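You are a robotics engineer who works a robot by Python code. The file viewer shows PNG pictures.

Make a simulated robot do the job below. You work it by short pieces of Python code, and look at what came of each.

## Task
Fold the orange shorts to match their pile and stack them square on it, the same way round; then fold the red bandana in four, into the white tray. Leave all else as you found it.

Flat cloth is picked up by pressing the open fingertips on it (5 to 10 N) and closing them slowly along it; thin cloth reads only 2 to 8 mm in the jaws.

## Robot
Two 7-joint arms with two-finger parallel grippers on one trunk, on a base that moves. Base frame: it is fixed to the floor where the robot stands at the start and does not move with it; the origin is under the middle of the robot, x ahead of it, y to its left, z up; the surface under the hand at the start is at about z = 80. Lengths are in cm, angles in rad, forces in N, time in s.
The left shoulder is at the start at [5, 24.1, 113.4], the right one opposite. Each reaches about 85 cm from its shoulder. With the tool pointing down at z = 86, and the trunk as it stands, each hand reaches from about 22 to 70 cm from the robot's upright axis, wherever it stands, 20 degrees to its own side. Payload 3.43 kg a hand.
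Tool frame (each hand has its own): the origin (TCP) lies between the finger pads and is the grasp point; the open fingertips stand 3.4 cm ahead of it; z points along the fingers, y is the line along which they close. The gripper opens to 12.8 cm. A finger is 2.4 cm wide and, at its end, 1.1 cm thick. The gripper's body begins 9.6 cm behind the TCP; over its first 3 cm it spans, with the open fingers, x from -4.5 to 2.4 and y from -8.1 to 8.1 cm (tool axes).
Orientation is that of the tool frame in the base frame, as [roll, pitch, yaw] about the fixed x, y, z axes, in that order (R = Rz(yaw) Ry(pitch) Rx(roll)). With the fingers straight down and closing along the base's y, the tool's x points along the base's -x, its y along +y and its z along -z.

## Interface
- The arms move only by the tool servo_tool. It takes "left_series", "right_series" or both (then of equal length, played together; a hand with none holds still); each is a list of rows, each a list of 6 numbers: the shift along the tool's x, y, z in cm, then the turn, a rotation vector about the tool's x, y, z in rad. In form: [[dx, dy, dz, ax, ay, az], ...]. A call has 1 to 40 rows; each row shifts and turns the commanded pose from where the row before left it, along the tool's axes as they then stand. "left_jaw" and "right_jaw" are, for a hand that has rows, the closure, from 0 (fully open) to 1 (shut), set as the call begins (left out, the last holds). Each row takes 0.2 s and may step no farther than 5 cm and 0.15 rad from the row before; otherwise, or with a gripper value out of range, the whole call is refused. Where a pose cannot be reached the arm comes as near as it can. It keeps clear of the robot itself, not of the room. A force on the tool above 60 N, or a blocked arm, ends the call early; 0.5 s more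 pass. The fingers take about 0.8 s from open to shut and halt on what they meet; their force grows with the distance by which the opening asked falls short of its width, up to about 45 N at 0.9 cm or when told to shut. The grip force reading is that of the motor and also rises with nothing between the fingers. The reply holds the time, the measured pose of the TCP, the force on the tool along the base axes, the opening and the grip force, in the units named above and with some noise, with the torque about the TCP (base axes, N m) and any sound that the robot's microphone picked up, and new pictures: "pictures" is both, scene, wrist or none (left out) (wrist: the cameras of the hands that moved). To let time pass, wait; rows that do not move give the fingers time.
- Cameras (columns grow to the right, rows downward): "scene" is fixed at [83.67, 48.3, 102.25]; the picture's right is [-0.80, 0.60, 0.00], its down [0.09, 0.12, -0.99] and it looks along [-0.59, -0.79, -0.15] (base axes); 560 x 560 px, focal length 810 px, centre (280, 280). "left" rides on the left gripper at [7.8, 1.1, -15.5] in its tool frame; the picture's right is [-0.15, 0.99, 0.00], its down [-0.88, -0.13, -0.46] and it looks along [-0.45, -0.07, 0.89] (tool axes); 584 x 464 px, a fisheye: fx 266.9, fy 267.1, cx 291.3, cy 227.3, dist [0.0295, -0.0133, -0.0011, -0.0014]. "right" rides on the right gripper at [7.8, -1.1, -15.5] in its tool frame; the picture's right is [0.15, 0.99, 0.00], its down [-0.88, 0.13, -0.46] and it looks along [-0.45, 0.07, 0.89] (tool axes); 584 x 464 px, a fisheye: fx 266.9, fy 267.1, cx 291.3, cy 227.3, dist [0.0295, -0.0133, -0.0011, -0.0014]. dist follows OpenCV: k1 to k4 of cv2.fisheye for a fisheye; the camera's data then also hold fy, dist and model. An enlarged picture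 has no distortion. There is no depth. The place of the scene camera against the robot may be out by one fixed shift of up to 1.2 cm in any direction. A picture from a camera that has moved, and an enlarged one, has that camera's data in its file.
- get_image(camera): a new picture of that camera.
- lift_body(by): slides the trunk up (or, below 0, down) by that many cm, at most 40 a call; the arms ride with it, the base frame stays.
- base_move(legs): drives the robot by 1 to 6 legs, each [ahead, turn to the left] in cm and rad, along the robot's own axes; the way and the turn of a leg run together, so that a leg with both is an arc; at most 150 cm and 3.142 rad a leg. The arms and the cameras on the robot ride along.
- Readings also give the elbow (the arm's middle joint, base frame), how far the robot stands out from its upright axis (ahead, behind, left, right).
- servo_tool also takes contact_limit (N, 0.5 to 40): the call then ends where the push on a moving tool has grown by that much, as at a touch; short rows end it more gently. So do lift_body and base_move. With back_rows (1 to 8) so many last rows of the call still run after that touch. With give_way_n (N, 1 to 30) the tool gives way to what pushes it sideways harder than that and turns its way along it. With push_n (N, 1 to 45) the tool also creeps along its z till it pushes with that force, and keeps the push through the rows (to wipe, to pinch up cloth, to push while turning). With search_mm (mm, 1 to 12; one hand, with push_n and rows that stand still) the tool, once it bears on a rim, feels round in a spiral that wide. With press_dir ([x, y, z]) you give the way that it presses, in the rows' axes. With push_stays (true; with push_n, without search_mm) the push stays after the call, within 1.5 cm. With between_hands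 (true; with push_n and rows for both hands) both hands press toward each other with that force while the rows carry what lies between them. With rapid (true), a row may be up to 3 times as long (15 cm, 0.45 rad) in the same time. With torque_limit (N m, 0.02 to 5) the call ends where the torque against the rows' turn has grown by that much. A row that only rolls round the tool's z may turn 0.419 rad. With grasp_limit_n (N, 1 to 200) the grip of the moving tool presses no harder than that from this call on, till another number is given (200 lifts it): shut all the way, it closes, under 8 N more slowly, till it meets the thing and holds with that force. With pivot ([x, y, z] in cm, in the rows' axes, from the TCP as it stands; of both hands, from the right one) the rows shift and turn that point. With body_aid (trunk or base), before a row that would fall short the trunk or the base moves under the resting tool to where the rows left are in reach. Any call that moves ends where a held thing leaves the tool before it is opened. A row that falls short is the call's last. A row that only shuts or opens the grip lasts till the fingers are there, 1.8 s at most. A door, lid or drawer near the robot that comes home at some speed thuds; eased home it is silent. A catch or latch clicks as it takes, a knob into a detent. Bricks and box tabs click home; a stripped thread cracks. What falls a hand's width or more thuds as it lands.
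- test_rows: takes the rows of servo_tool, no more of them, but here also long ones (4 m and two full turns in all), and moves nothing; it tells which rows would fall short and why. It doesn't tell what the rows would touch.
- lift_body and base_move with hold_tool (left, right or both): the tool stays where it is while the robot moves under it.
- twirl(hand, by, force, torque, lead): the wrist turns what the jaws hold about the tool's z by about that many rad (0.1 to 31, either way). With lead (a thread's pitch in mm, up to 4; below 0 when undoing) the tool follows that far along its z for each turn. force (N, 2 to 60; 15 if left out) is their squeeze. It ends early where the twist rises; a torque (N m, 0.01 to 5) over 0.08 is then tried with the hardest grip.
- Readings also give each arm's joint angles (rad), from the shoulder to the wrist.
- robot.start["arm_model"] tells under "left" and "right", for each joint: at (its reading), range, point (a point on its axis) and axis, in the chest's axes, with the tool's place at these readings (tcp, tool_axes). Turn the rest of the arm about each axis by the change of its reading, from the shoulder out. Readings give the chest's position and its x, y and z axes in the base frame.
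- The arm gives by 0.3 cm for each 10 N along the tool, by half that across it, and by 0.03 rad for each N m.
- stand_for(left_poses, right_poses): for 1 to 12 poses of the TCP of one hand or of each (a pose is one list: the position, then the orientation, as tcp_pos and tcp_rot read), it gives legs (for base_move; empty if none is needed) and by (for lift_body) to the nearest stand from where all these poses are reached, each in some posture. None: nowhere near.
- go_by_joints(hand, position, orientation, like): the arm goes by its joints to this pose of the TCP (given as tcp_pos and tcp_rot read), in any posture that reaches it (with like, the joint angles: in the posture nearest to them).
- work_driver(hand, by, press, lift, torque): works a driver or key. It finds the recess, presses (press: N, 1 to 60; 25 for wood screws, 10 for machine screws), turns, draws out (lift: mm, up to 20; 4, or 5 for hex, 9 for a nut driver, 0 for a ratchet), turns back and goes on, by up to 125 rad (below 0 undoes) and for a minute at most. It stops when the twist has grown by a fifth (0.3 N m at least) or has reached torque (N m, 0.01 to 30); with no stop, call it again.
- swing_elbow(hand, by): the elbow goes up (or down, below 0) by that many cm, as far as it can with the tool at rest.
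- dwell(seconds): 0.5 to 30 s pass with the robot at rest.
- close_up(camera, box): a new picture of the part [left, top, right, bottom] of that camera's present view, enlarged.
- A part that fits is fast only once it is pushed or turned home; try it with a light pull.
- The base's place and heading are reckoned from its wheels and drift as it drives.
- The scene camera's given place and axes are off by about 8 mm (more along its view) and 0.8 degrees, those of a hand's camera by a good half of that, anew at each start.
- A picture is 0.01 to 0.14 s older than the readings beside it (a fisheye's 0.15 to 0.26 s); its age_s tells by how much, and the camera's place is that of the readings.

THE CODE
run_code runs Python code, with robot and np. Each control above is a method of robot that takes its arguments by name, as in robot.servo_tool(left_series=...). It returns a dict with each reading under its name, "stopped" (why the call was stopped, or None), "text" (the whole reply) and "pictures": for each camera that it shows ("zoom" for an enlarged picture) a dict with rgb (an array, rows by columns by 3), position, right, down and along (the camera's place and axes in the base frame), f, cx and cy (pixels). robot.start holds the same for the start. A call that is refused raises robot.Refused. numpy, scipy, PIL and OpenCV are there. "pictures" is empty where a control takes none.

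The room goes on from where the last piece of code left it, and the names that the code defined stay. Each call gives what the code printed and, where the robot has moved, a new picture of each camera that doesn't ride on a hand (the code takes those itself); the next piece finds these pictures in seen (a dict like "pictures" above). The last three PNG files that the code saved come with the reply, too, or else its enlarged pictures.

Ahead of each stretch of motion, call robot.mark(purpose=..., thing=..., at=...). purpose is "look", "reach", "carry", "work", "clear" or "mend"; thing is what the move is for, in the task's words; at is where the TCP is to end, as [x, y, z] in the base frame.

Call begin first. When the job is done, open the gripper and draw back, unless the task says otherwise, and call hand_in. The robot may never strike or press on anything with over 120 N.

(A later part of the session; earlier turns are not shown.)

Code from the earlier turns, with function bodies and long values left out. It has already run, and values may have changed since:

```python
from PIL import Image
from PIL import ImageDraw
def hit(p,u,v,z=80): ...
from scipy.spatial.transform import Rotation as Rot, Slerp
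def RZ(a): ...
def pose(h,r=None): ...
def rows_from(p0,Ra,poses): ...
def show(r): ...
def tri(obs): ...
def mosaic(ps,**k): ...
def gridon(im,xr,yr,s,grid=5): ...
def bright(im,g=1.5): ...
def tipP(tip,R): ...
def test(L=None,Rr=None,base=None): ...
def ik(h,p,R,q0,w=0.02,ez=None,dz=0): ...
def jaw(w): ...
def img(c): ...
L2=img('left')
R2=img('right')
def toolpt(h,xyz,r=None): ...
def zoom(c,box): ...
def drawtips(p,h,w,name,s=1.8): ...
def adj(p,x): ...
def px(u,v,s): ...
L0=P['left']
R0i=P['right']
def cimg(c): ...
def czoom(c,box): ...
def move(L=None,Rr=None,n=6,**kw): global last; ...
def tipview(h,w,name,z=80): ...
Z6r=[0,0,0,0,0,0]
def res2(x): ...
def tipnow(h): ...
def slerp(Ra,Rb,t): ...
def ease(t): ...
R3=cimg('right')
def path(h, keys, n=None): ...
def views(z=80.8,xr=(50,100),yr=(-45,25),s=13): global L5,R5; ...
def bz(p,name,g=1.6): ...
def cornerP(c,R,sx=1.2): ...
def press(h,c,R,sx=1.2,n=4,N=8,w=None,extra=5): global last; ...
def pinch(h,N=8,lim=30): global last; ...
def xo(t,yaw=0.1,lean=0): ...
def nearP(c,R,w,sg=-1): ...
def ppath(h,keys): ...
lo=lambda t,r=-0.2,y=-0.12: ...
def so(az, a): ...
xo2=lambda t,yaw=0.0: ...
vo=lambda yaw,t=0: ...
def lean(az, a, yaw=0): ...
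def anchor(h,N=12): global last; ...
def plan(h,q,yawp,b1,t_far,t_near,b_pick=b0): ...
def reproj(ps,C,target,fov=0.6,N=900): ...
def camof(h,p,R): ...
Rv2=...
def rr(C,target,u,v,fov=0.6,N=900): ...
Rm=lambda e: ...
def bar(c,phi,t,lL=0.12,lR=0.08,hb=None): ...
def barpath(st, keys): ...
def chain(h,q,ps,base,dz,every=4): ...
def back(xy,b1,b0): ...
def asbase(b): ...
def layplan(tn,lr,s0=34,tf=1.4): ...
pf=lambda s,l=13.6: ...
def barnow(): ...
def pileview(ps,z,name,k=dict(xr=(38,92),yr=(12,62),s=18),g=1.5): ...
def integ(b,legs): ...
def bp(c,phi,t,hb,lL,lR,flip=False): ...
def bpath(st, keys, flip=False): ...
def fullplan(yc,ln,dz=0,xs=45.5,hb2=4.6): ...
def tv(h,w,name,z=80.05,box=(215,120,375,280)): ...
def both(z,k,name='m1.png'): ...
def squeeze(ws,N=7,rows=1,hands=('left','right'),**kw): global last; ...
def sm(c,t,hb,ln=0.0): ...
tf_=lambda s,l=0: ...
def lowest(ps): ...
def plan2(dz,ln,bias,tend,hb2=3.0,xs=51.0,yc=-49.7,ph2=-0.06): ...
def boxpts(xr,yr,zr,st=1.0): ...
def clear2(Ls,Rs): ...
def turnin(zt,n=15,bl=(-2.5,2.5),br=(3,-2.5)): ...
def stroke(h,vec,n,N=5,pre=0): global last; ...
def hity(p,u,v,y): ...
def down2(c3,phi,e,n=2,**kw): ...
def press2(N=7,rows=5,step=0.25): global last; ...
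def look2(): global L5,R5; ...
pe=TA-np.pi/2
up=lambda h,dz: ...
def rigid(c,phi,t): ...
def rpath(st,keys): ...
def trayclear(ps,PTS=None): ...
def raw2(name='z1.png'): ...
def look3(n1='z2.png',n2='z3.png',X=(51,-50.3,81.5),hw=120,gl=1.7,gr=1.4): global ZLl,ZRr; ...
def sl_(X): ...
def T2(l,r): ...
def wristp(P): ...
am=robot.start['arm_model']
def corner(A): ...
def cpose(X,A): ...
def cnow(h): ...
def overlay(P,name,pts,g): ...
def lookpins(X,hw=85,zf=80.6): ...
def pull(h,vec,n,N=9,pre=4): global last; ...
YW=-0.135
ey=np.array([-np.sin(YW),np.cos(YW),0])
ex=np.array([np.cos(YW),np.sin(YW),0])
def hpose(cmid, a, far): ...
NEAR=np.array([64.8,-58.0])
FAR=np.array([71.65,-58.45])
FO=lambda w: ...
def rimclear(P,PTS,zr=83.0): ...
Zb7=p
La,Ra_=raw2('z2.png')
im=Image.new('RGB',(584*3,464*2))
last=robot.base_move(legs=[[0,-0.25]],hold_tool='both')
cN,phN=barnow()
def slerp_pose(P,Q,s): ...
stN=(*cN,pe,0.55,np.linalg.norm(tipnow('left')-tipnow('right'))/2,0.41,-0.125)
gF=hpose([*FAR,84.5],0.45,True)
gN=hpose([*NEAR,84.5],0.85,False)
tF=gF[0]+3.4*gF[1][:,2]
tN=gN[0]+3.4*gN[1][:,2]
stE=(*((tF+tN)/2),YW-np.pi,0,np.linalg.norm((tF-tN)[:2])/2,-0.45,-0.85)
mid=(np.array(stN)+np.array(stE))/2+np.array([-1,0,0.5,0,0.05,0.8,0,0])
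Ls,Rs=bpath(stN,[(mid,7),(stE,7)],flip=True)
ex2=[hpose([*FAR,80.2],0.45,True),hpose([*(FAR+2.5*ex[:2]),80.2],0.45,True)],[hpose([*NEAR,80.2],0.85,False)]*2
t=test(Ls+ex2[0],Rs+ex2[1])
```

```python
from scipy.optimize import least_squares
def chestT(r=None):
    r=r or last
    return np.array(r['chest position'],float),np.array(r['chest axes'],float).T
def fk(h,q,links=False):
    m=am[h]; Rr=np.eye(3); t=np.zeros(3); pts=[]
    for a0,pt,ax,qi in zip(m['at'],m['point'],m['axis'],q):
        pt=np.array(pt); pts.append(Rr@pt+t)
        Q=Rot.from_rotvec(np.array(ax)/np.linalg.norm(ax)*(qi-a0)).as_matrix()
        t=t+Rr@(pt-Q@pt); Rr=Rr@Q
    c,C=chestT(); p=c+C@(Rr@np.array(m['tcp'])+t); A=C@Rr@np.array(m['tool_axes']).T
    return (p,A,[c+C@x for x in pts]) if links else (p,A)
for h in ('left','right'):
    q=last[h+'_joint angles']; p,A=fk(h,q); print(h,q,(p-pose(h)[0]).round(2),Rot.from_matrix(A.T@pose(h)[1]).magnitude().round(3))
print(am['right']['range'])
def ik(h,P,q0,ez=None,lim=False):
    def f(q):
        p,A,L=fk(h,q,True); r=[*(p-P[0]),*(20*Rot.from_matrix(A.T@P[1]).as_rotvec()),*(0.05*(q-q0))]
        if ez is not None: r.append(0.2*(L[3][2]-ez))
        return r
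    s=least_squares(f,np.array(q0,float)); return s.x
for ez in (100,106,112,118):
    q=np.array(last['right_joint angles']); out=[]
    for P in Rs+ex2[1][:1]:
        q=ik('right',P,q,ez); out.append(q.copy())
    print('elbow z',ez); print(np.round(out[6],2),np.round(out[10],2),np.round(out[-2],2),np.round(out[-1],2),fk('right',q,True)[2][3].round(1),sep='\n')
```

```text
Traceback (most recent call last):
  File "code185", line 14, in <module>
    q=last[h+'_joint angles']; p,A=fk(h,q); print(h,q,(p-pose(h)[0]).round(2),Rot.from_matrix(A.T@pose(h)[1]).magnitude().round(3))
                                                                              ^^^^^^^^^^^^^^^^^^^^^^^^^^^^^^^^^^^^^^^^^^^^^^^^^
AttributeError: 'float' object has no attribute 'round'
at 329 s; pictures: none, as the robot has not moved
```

```python
for h in ('left','right'):
    q=last[h+'_joint angles']; p,A=fk(h,q); print(h,q,(p-pose(h)[0]).round(2),round(Rot.from_matrix(A.T@pose(h)[1]).magnitude(),3))
print(am['right']['range'])
def ik(h,P,q0,ez=None):
    q0=np.array(q0,float)
    def f(q):
        p,A,L=fk(h,q,True); r=[*(p-P[0]),*(20*Rot.from_matrix(A.T@P[1]).as_rotvec()),*(0.05*(q-q0))]
        if ez is not None: r.append(0.2*(L[3][2]-ez))
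        return r
    s=least_squares(f,q0); return s.x
for ez in (94,100,106,112,118):
    q=np.array(last['right_joint angles']); out=[]
    for P in Rs+ex2[1][:1]:
        q=ik('right',P,q,ez); out.append(q.copy())
    print('elbow z',ez); print(np.round(out[6],2),np.round(out[10],2),np.round(out[-2],2),np.round(out[-1],2),fk('right',q,True)[2][3].round(1),sep='\n')
```

```text
left [1.742, 0.801, -1.922, 1.726, 1.19, -0.815, -0.185] [ 0.03 -0.01  0.  ] 0.001
right [1.316, -0.134, -1.15, 0.895, -2.229, 1.225, 2.105] [ 0.02 -0.02 -0.01] 0.0
[[-1.15192, 2.96706], [-0.40143, 2.56563], [-2.56563, 2.56563], [0.03491, 2.51327], [-2.86234, 2.86234], [-2.00713, 2.00713], [-3.00197, 3.00197]]
elbow z 94
[ 0.85 -0.42 -0.34  1.16 -3.1   1.51  2.45]
[ 0.71 -0.48 -0.34  1.25 -3.26  1.36  2.91]
[ 0.51 -0.7  -0.19  1.27 -3.67  1.09  3.16]
[ 0.45 -0.75 -0.08  1.2  -3.74  0.94  3.1 ]
[ 16.  -51.6  94. ]
elbow z 100
[ 0.84 -0.78  0.23  1.15 -3.63  1.42  2.09]
[ 0.7  -0.92  0.31  1.25 -3.77  1.19  2.46]
[ 0.53 -1.02  0.27  1.27 -3.94  0.89  2.85]
[ 0.53 -1.03  0.41  1.2  -3.96  0.74  2.8 ]
[ 16.8 -46.4 100. ]
elbow z 106
[ 1.31  0.01 -1.28  1.15 -2.2   1.2   3.02]
[ 1.32  0.03 -1.44  1.25 -2.33  1.07  3.71]
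[ 1.33 -0.03 -1.59  1.27 -2.58  1.07  4.35]
[ 1.34 -0.06 -1.74  1.2  -2.58  0.96  4.47]
[ 24.1 -75.3 106. ]
elbow z 112
[ 1.53  0.03 -1.63  1.15 -1.91  1.    3.14]
[ 1.53  0.02 -1.75  1.25 -2.11  0.89  3.88]
[ 1.54 -0.07 -1.88  1.27 -2.39  0.93  4.56]
[ 1.55 -0.14 -2.07  1.2  -2.39  0.82  4.71]
[ 25.6 -73.7 112. ]
elbow z 118
[ 1.74 -0.02 -1.99  1.15 -1.59  0.78  3.19]
[ 1.75 -0.05 -2.08  1.25 -1.89  0.68  4.02]
[ 1.76 -0.18 -2.2   1.27 -2.21  0.75  4.78]
[ 1.78 -0.32 -2.45  1.2  -2.2   0.6   5.01]
[ 26.3 -68.6 118. ]
at 329 s; pictures: none, as the robot has not moved
```

```python
n=18; PR=pose('right'); PL=pose('left')
gF=hpose([*FAR,84.3],0.45,True); gN=hpose([*NEAR,84.3],0.85,False)
tR0=tipnow('right'); tL0=tipnow('left'); tF=gF[0]+3.4*gF[1][:,2]; tN=gN[0]+3.4*gN[1][:,2]
sm=lambda x:(lambda u:u*u*(3-2*u))(np.clip(x,0,1))
def mk(bul=(-7,-11,1.5),s0=2,s1=16.5):
    Ls=[];Rs=[]
    for i in range(1,n+1):
        s=i/n; b=np.sin(np.pi*s)**0.8 if i<n else 0; u=np.clip((i-s0+1)/(s1-s0+1),0,1)
        A=slerp(PR[1],gN[1],u)@RZ(-2*np.pi*u)
        Rs.append(tipP(tR0+(tN-tR0)*s+b*np.array(bul),A))
        v=sm(s*1.15); Ls.append(tipP(tL0+(tF-tL0)*v+np.sin(np.pi*v)*np.array([0.5,1.0,1.0]),slerp(PL[1],gF[1],np.clip(s*1.15,0,1))))
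    return Ls,Rs
for bul in ((-7,-11,1.5),(-8,-9,1),(-5,-13,1.5)):
    Ls,Rs=mk(bul); print(bul,clear2(Ls,Rs))
Ls,Rs=mk(); t=test(Ls+ex2[0],Rs+ex2[1]); print(t[:500]); print([rimclear(P,FO(9)) for P in Ls],[rimclear(P,FO(9)) for P in Rs],trayclear(Rs))
for h,P in (('left',Ls),('right',Rs)):
    r=np.array(rows_from(*pose(h),P)); print(np.linalg.norm(r[:,:3],axis=1).round(1),np.linalg.norm(r[:,3:],axis=1).round(3))
def segd(a,b,c,d):
    u=np.linspace(0,1,25)[:,None]; return np.linalg.norm((a+(b-a)*u)[:,None]-(c+(d-c)*u)[None],axis=2).min()
ql=last['left_joint angles'];qr=last['right_joint angles'];out=[]
for Pl,Pr in zip(Ls,Rs):
    ql=ik('left',Pl,ql,112);qr=ik('right',Pr,qr,106); a=fk('left',ql,True);b=fk('right',qr,True)
    out.append(round(min(segd(a[2][3],a[2][5],b[2][3],b[2][5]),segd(a[2][3],a[2][5],b[2][5],b[0]),segd(a[2][5],a[0],b[2][3],b[2][5])),1))
print(out,ql.round(2),qr.round(2))
```

```text
(-7, -11, 1.5) [5.8, 5.2, 5.4, 6.2, 7.5, 9.1, 10.2, 9.7, 9.2, 8.4, 7.1, 3.5, 1.7, 1.2, 1.7, 2.6, 3.1, 2.2]
(-8, -9, 1) [5.3, 4.6, 4.7, 5.5, 6.8, 8.5, 9.7, 9.4, 9.1, 8.5, 6.3, 3.8, 2.3, 1.8, 2.4, 3.2, 3.5, 2.2]
(-5, -13, 1.5) [6.1, 5.6, 5.7, 6.5, 7.7, 9.1, 10.5, 9.2, 8.9, 7.4, 7.7, 4.2, 1.3, 0.7, 0.6, 1.8, 2.6, 2.2]
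every row is in reach
[2.61, 2.83, 3.0, 3.34, 3.15, 3.03, 2.97, 2.94, 2.96, 3.04, 3.22, 3.47, 3.78, 4.05, 3.86, 3.8, 3.8, 3.8] [2.16, 2.23, 2.34, 3.91, 5.77, 5.28, 4.43, 3.93, 3.65, 3.37, 2.94, 2.41, 1.81, 1.37, 1.28, 1.59, 1.81, 3.58] [14.5, 14.3, 13.6, 13.3, 13.6, 14.3, 14.7, 12.9, 11.5, 10.6, 10.4, 10.3, 9.8, 9.8, 10.5, 11.7, 11.8, 10.7]
[0.2 0.3 0.4 0.5 0.6 0.7 0.7 0.8 0.8 0.9 0.9 0.8 0.7 0.5 0.3 0.1 0.  0. ] [0.103 0.103 0.103 0.103 0.103 0.103 0.103 0.103 0.103 0.103 0.103 0.103
 0.103 0.103 0.103 0.067 0.    0.   ]
[3.2 2.3 1.9 1.6 1.3 1.1 0.8 0.5 0.3 0.4 0.6 0.9 1.2 1.5 1.8 2.1 2.5 3.3] [0.    0.306 0.306 0.306 0.306 0.306 0.306 0.306 0.306 0.306 0.306 0.306
 0.306 0.306 0.306 0.306 0.153 0.   ]
[np.float64(21.7), np.float64(23.8), np.float64(25.3), np.float64(26.5), np.float64(27.4), np.float64(28.0), np.float64(28.2), np.float64(27.9), np.float64(27.3), np.float64(26.2), np.float64(24.9), np.float64(23.3), np.float64(21.6), np.float64(19.8), np.float64(18.1), np.float64(16.7), np.float64(15.7), np.float64(14.3)] [ 1.53  0.29 -1.65  1.    1.17 -1.27 -2.  ] [ 1.33 -0.03 -1.59  1.26 -2.58  1.07 -1.93]
at 329 s; pictures: scene
```

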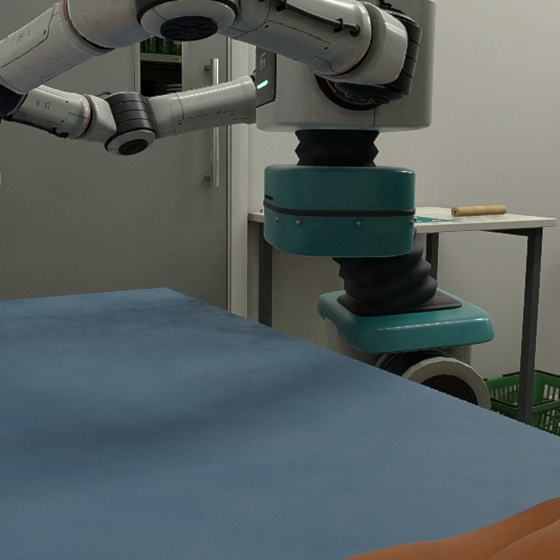

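```python
Ls,Rs=mk((-8,-8,3),2,14); cl=clear2(Ls,Rs); t=test(Ls+ex2[0],Rs+ex2[1]); print(t[:300],cl,min(rimclear(P,FO(7.5)) for P in Rs))
def edges(h,w=None):
    p,A=pose(h); w=last[h+'_gripper_width'] if w is None else w
    xs=min((-1.12,1.12),key=lambda x:(A@np.array([x,0,3.4]))[2])
    E=[p+A@np.array([xs,sg*(w/2+0.3),3.4]) for sg in (-1,1)]; return sorted(E,key=lambda v:-v[1])
def look4(hw=110,zf=80.6,X=(69.5,-58.5,80.8)):
    look3(X=X,hw=hw); pts=[]
    for h in ('left','right'):
        for c_ in edges(h): pts+=[(c_,(0,255,0)),([c_[0],c_[1],zf],(0,255,255))]
    overlay(ZRr,'z2.png',pts,1.5); overlay(ZLl,'z3.png',pts,1.7)
    k=dict(xr=(60,79),yr=(-68,-49),s=45); ims=[]
    for P,g in ((ZLl,1.6),(ZRr,1.4)):
        a=gridon(bright(mosaic([P],z=zf,**k),g),grid=1,**k); d=ImageDraw.Draw(a)
        for h in ('left','right'):
            for c_ in edges(h):
                u,v=(-49-c_[1])*45,(79-c_[0])*45; d.ellipse([u-7,v-7,u+7,v+7],outline=(0,255,255),width=2)
        ims.append(a)
    im=Image.new('RGB',(a.width*2,a.height));im.paste(ims[0],(0,0));im.paste(ims[1],(a.width,0));im.save('m1.png')
    print('far',np.round(edges('left'),2).tolist(),'near',np.round(edges('right'),2).tolist())
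if t.startswith('every') and min(cl)>2:
    robot.mark(purpose='mend',thing='red bandana: spread it by its four corners',at=[67,-58,87.5])
    move(Ls,Rs,left_jaw=jaw(8.3),right_jaw=jaw(7.3),rapid=True)
    print([l for l in last['text'].split('\n') if 'reach' in l])
    look4()
```

```text
every row is in reach [5.1, 4.1, 4.0, 5.0, 6.5, 8.9, 8.8, 8.8, 8.6, 5.3, 3.8, 2.8, 3.4, 5.3, 4.7, 4.0, 3.2, 2.2] 2.82
t 332.6 stopped None
left [71.17, -58.43, 87.85] [-3.14, -0.447, -0.138] F [1.5, 1.9, 0.5] w 8.26 g 0.1 el [47.8, -31.1, 116.4]
right [62.99, -57.7, 87.44] [-3.14, 0.848, 3.009] F [0.6, -2.3, 2.0] w 7.33 g 0.0 el [25.6, -72.8, 117.3]
chest [2.55, -41.23, 113.35] base [2.62, -41.29, -0.482]
[]
far [[72.23, -54.1, 84.31], [71.02, -62.88, 84.29]] near [[65.31, -54.01, 84.35], [64.25, -61.87, 84.36]]
at 333 s; pictures: scene, z2.png, z3.png, m1.png
```

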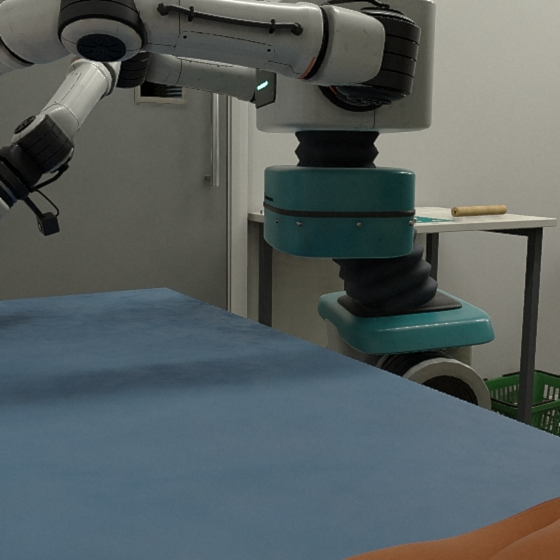

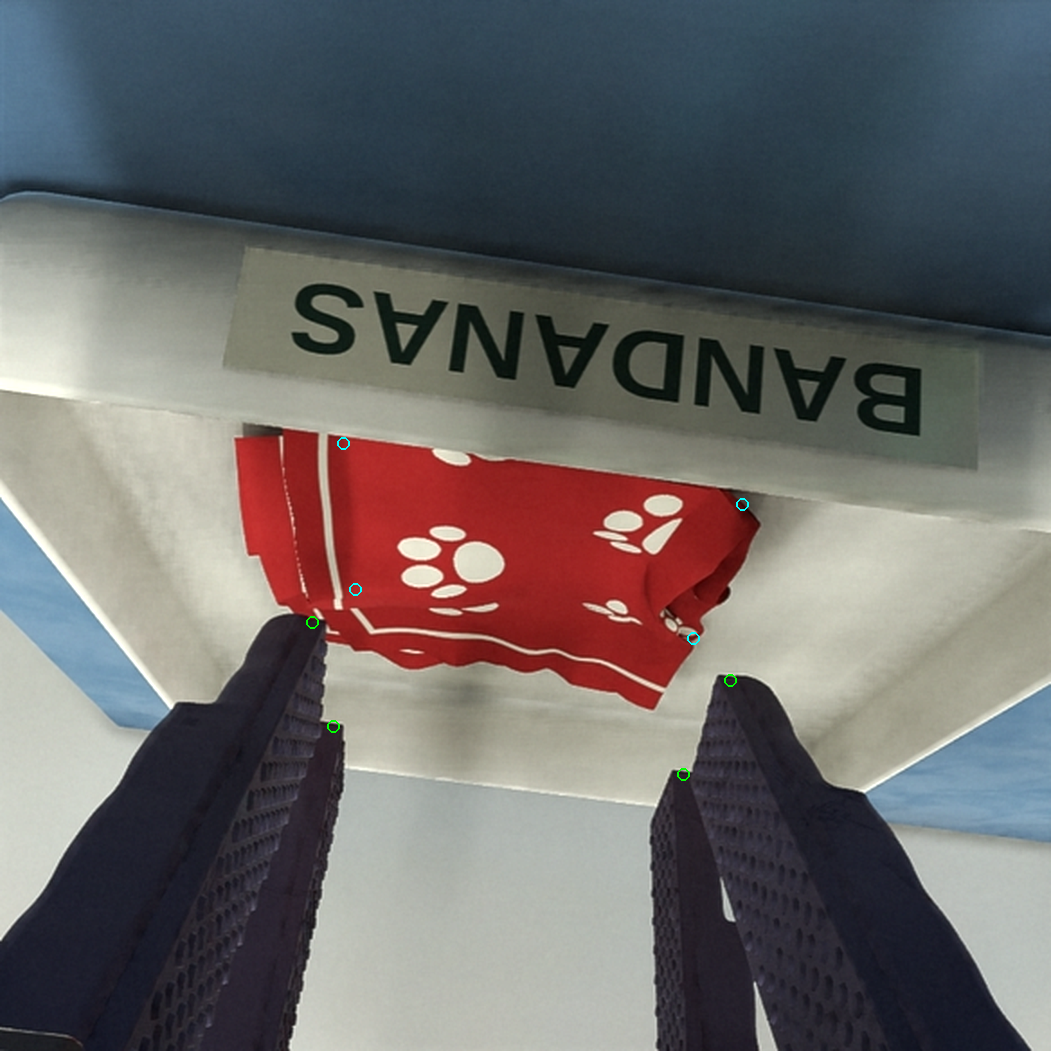

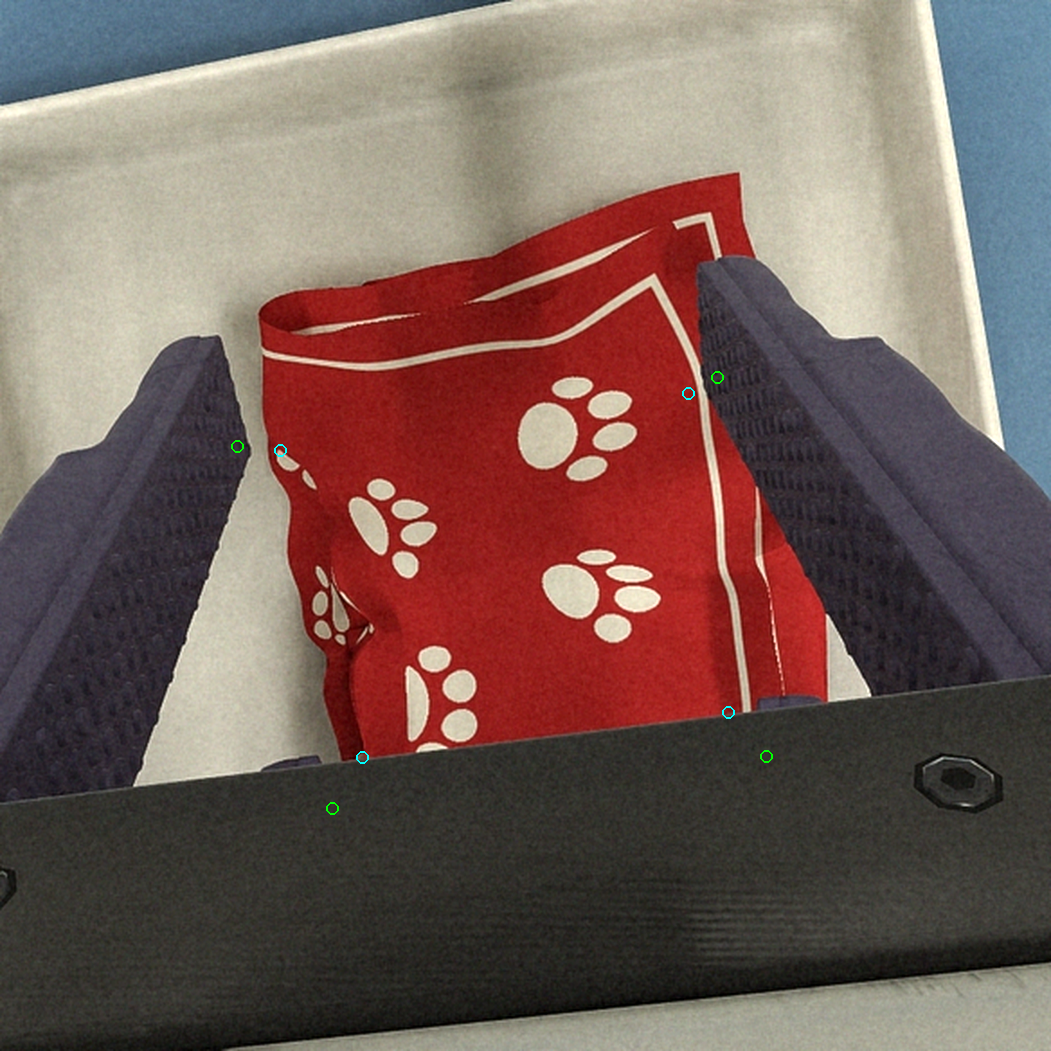

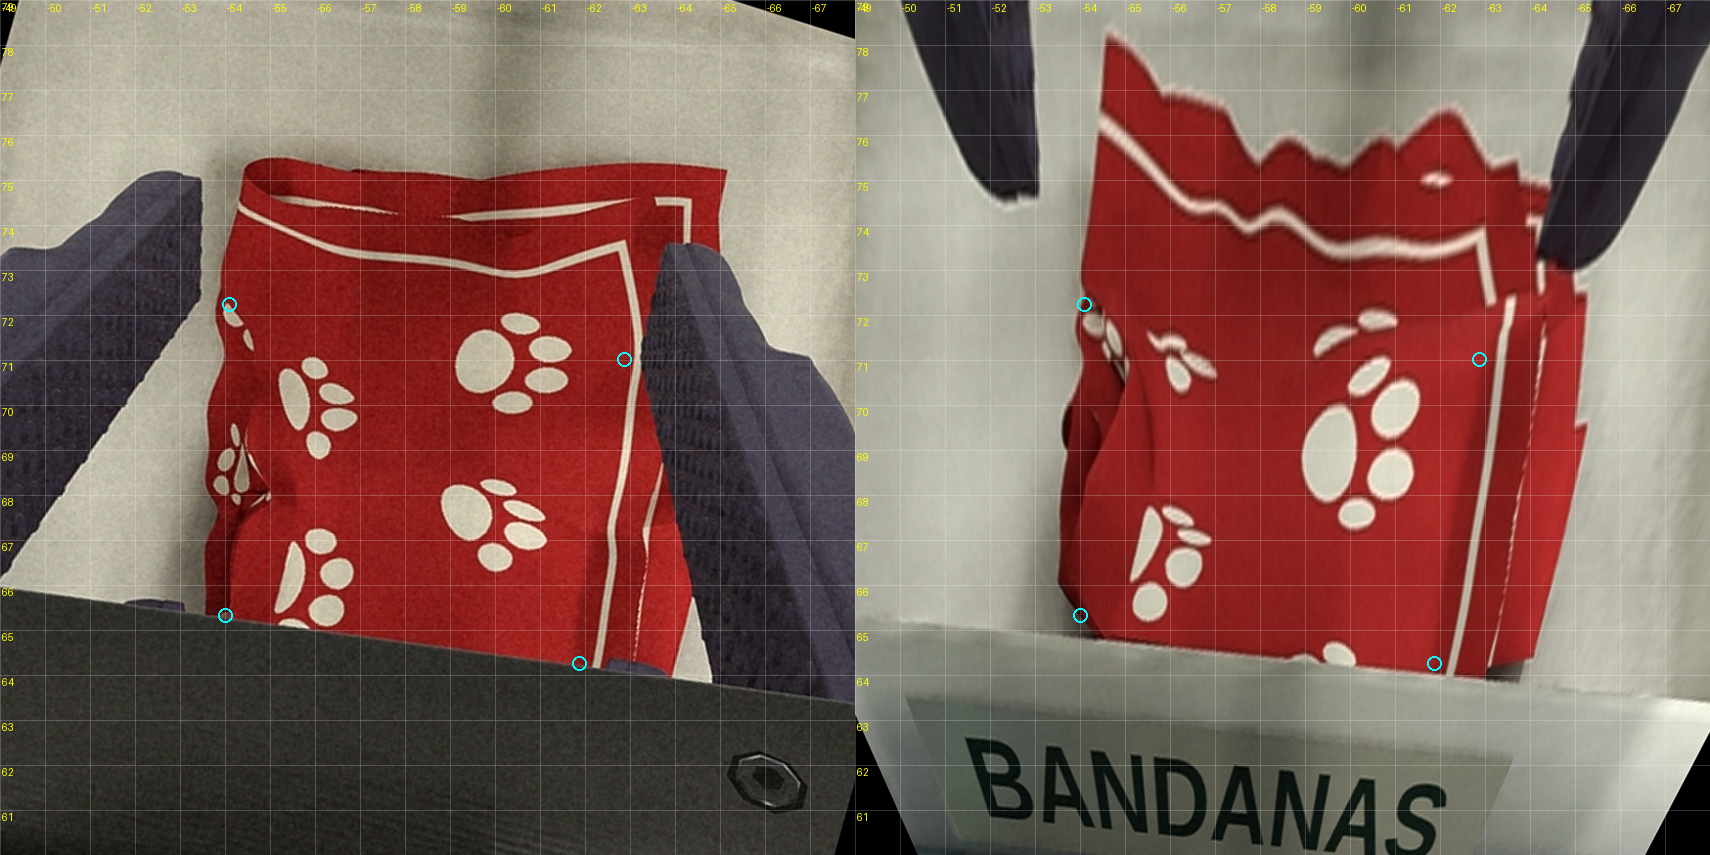

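```python
NEAR=np.array([65.1,-58.4]); FAR=np.array([71.7,-58.87])
gF=hpose([*FAR,81.0],0.45,True); gN=hpose([*NEAR,81.0],0.85,False)
print(clear2([gF],[gN]),rimclear(hpose([*NEAR,80.5],0.85,False),FO(7.3)))
Ls=ppath('left',[((gF[0]+[0,0,1.6],gF[1]),1),(gF,2)]); Rs=ppath('right',[((gN[0]+[0,0,1.6],gN[1]),1),(gN,2)])
move(Ls,Rs,left_jaw=jaw(8.2),right_jaw=jaw(7.2))
m0={h:np.array(last[h+'_moment']) for h in ('left','right')}; f0={h:np.array(last[h+'_ft_force']) for h in ('left','right')}
anchor('right',17); anchor('left',17)
def rep():
    for h in ('left','right'):
        dm=np.array(last[h+'_moment'])-m0[h]; df=np.array(last[h+'_ft_force'])-f0[h]
        print(h,'F(s,l,z)',round(df@ex,1),round(df@ey,1),round(df[2],1),'roll moment',round(dm@ex,2),'w',last[h+'_gripper_width'],'g',last[h+'_grasp_force'])
    print(last['time'],last['stopped'],[l for l in last['text'].split('\n') if 'reach' in l])
rep(); look4()
```

```text
[2.0] 0.95
t 334.1 stopped None
left [71.2, -58.8, 84.52] [3.136, -0.454, -0.134] F [1.0, 0.7, 1.8] w 8.26 g 0.1 el [47.6, -31.9, 114.9]
right [63.33, -58.27, 83.99] [3.141, 0.85, 3.009] F [-0.9, -1.7, 0.1] w 7.14 g 0.0 el [25.8, -73.1, 114.0]
chest [2.56, -41.22, 113.66] base [2.62, -41.29, -0.482]
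right anchored [ 65.94 -58.53  81.43] [-3.1, -1.4, 16.6] None
left anchored [ 72.68 -59.1   81.06] [0.9, 1.0, 16.0] None
left F(s,l,z) -0.1 0.3 14.2 roll moment 0.29 w 8.26 g 0.1
right F(s,l,z) -1.4 0.6 16.9 roll moment 0.01 w 7.12 g 0.0
337.1 None []
far [[72.29, -54.58, 80.57], [71.1, -63.36, 80.55]] near [[65.74, -54.6, 80.6], [64.74, -62.26, 80.55]]
at 338 s; pictures: scene, z2.png, z3.png, m1.png
```

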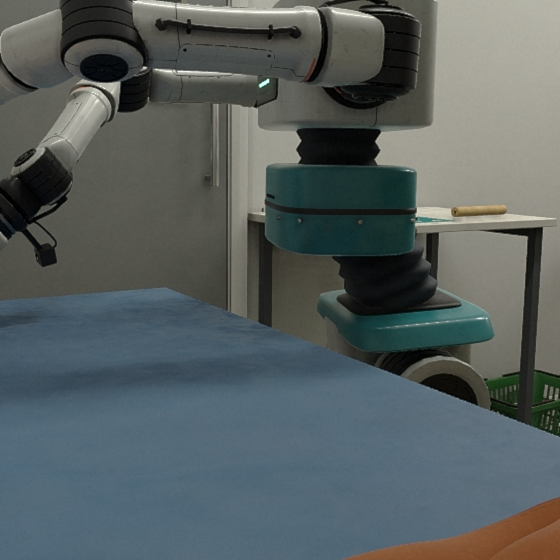

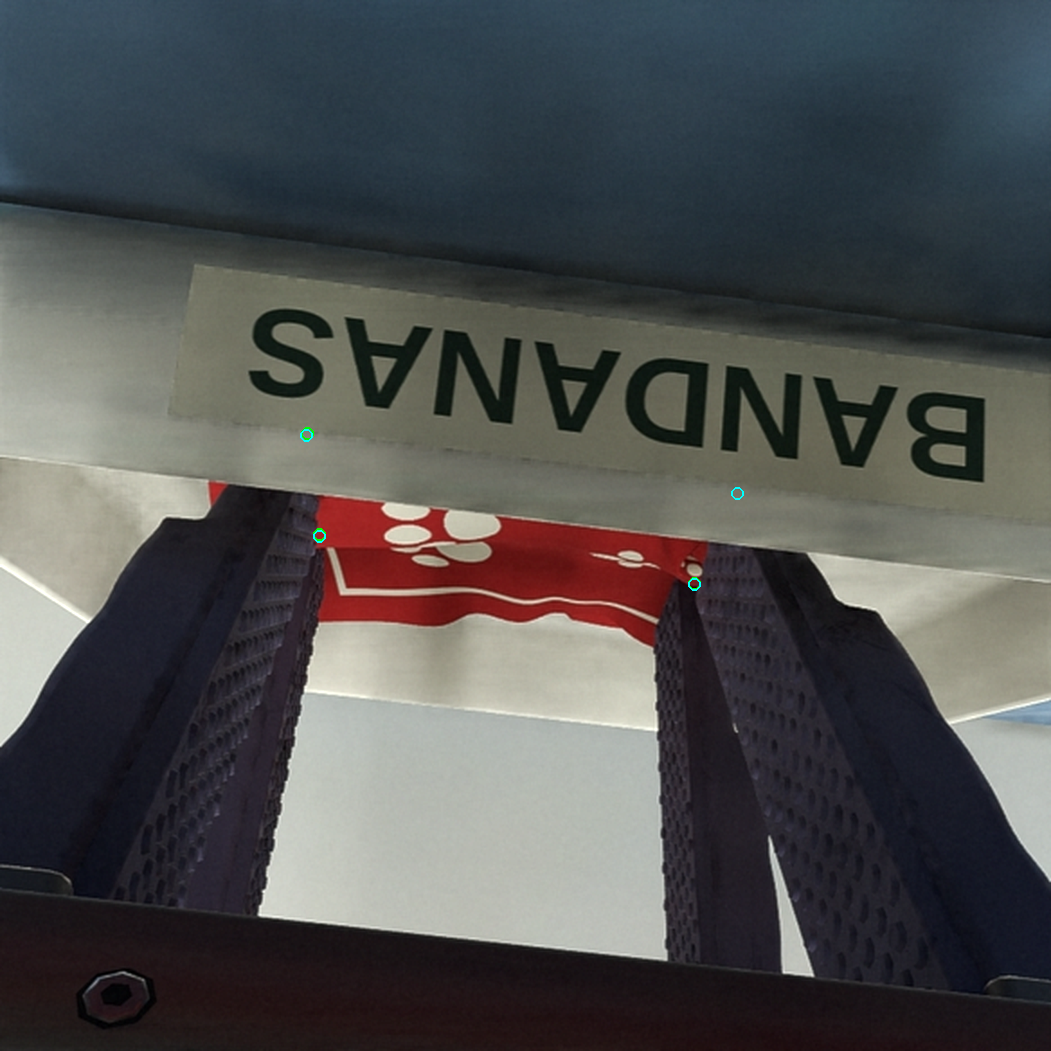

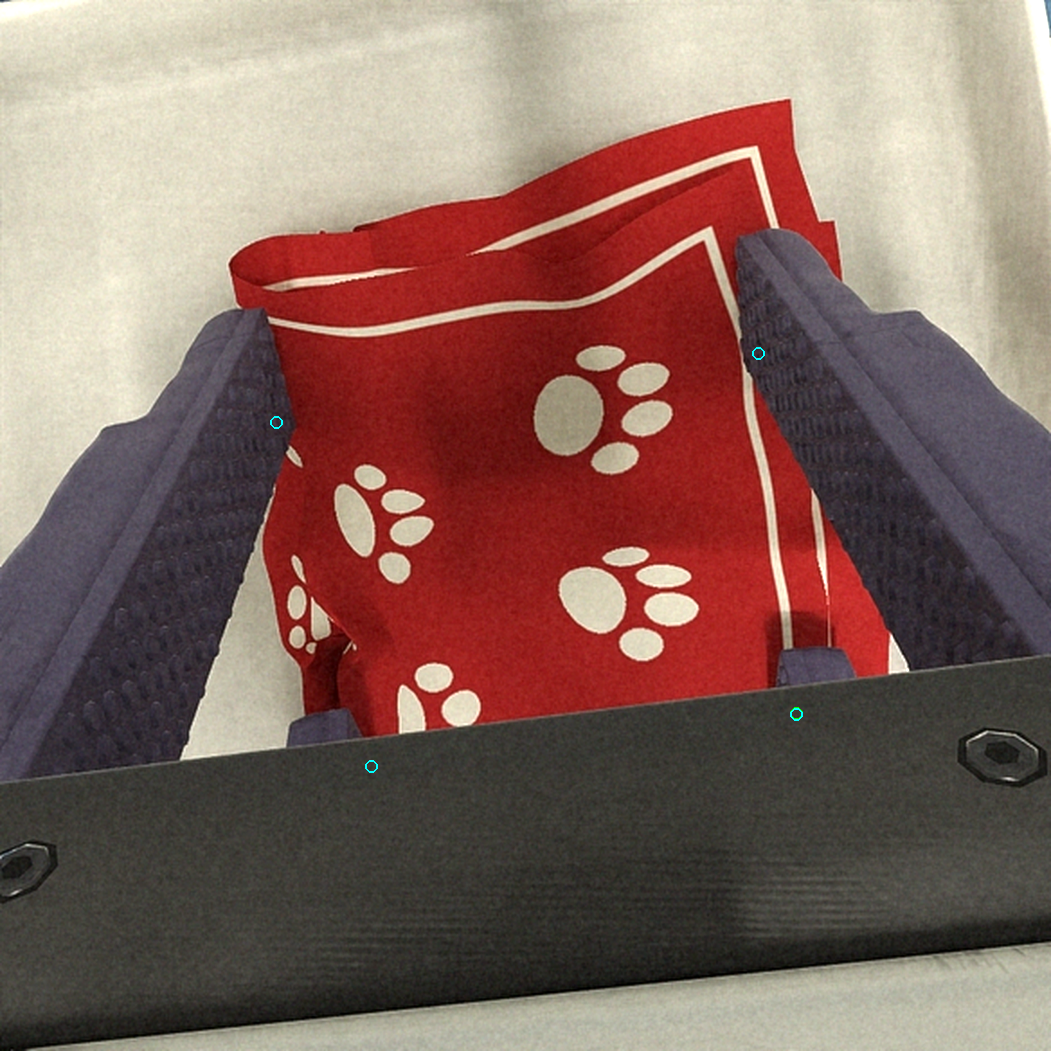

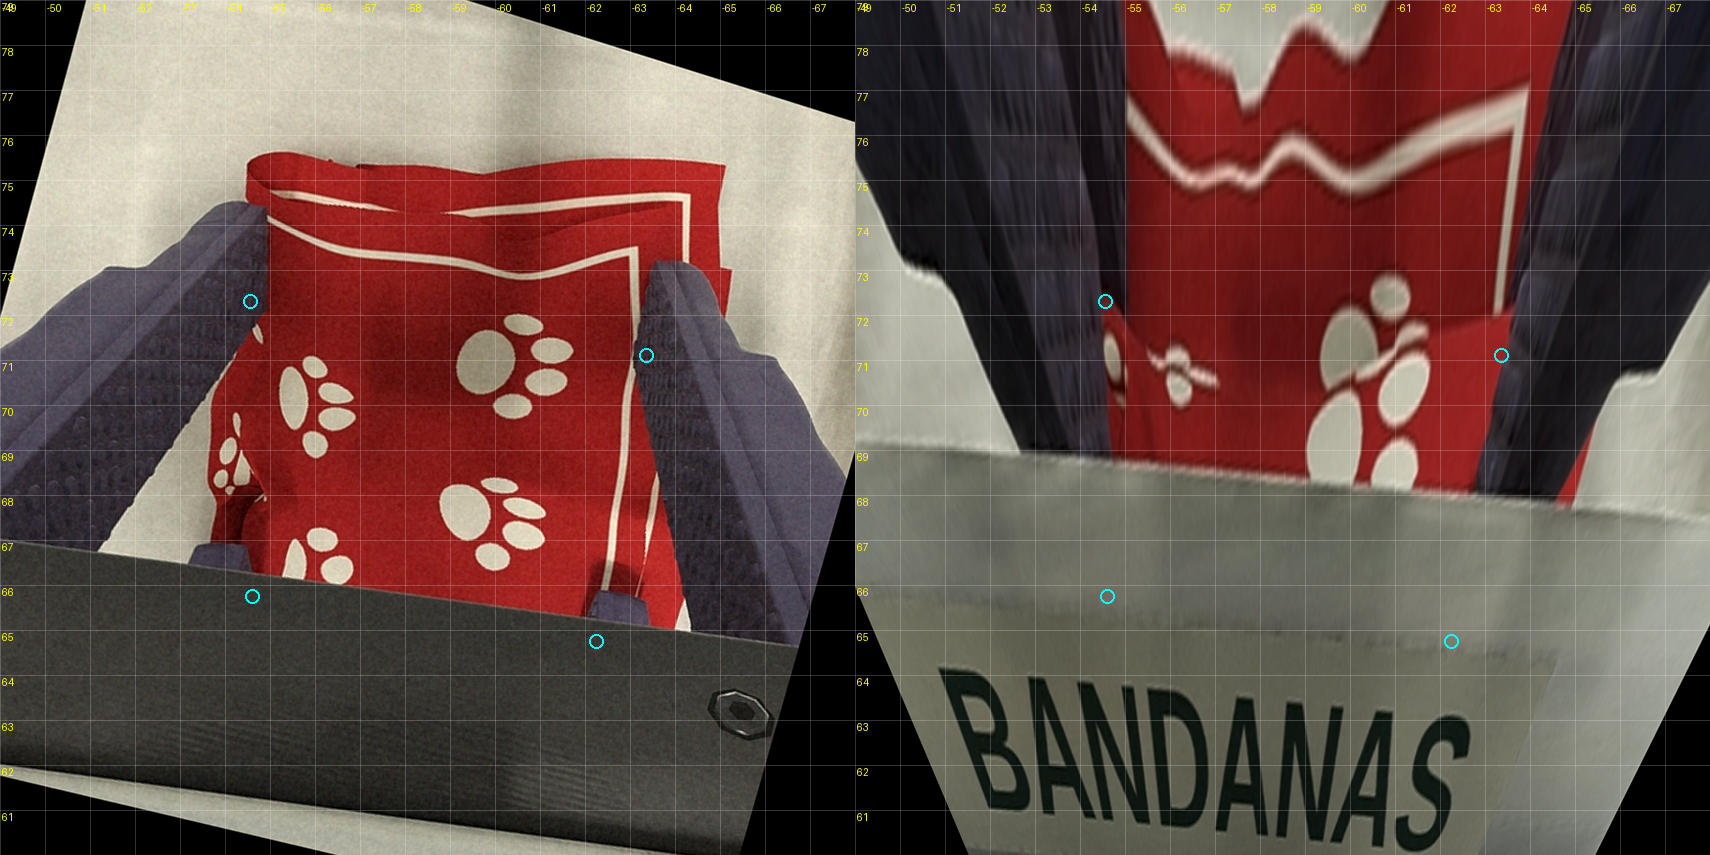

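```python
def work(h,vec,n=3,N=19,w=None,roll=0.0,still=1):
    global last
    A=pose(h)[1]; d=A.T@np.array([0,0,-1.]); s=A.T@(np.array(vec,float)/n); r=A.T@(ex*roll)
    rows=([[0,0,0]+list(map(float,r))] if roll else [])+[list(map(float,s))+[0,0,0]]*n+[Z6r]*still
    kw={h+'_series':rows}
    if w is not None: kw[h+'_jaw']=jaw(w)
    last=robot.servo_tool(push_n=N,press_dir=d.tolist(),push_stays=True,**kw); rep()
work('left',1.4*ex,4,roll=0.007)
look4()
```

```text
left F(s,l,z) -8.4 0.9 17.2 roll moment 0.04 w 8.14 g 0.0
right F(s,l,z) 0.9 0.7 16.4 roll moment -0.0 w 7.12 g 0.0
339.4 None []
far [[73.37, -54.85, 80.57], [72.18, -63.51, 80.54]] near [[65.77, -54.62, 80.6], [64.74, -62.27, 80.56]]
at 339 s; pictures: scene, z2.png, z3.png, m1.png
```

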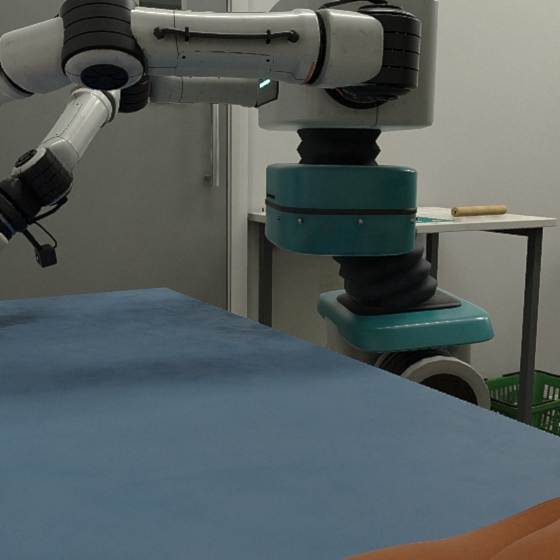

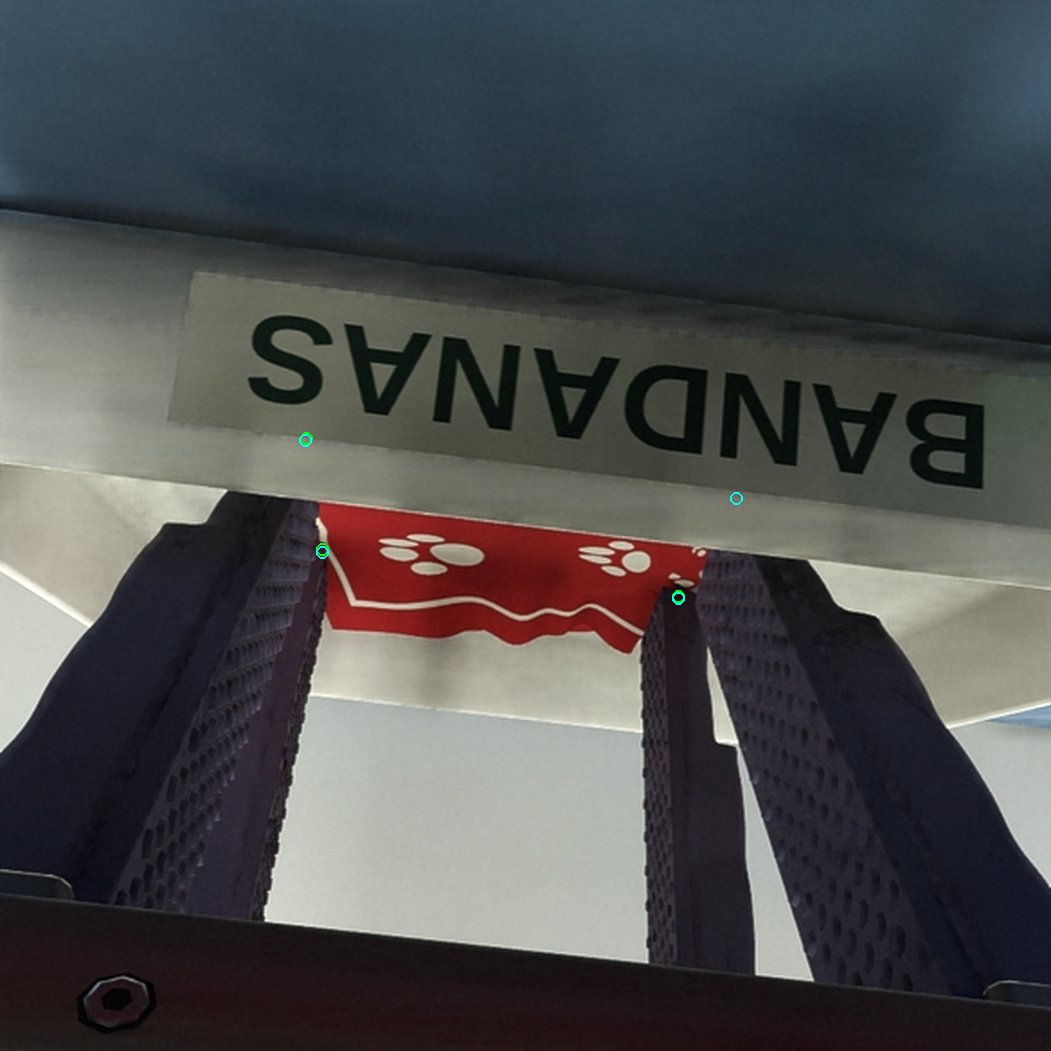

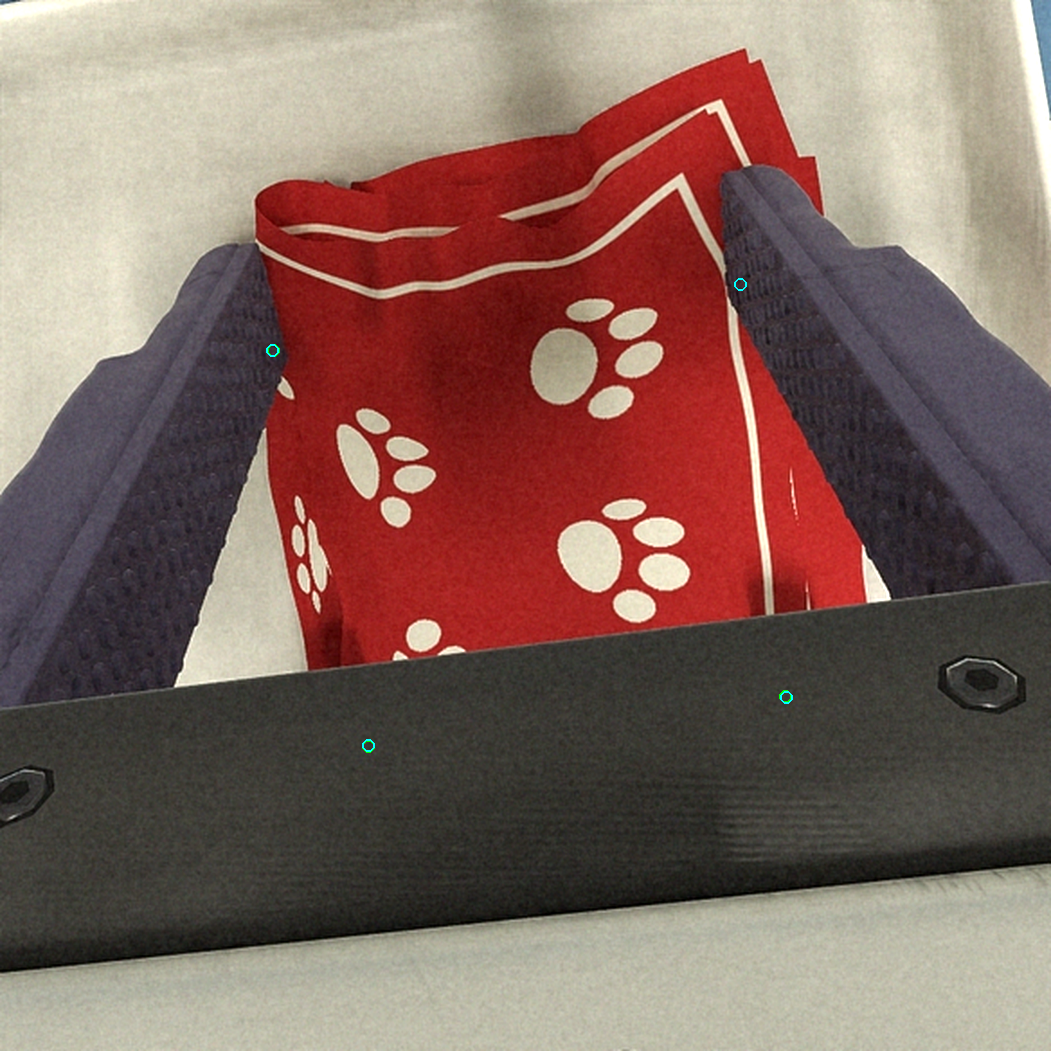

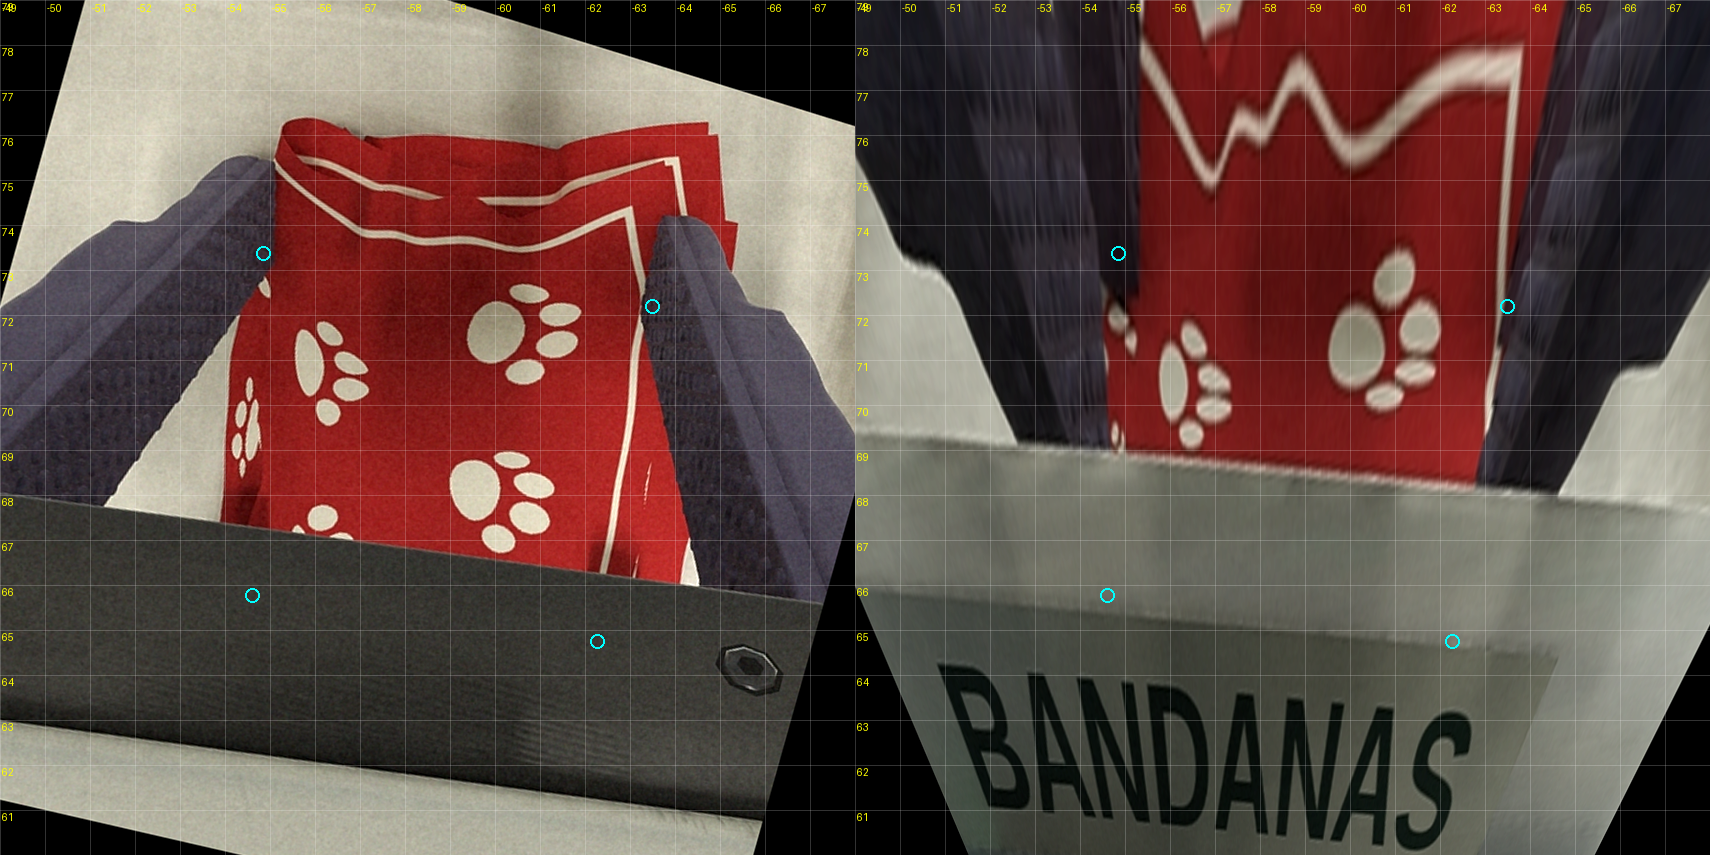

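```python
work('right',-0.45*ey,2,w=8.2)
work('left',-0.45*ey,2,w=9.15)
look4()
```

```text
left F(s,l,z) -7.3 0.0 16.3 roll moment 0.03 w 8.14 g 0.0
right F(s,l,z) 3.9 4.1 18.0 roll moment -0.14 w 8.18 g 0.2
340.2 None []
left F(s,l,z) -7.4 4.9 19.1 roll moment -0.1 w 9.07 g 0.1
right F(s,l,z) 4.6 3.9 18.0 roll moment -0.16 w 8.19 g 0.1
341.0 None []
far [[73.59, -54.55, 80.56], [72.31, -64.14, 80.53]] near [[65.88, -54.35, 80.6], [64.75, -63.07, 80.55]]
at 341 s; pictures: scene, z2.png, z3.png, m1.png
```

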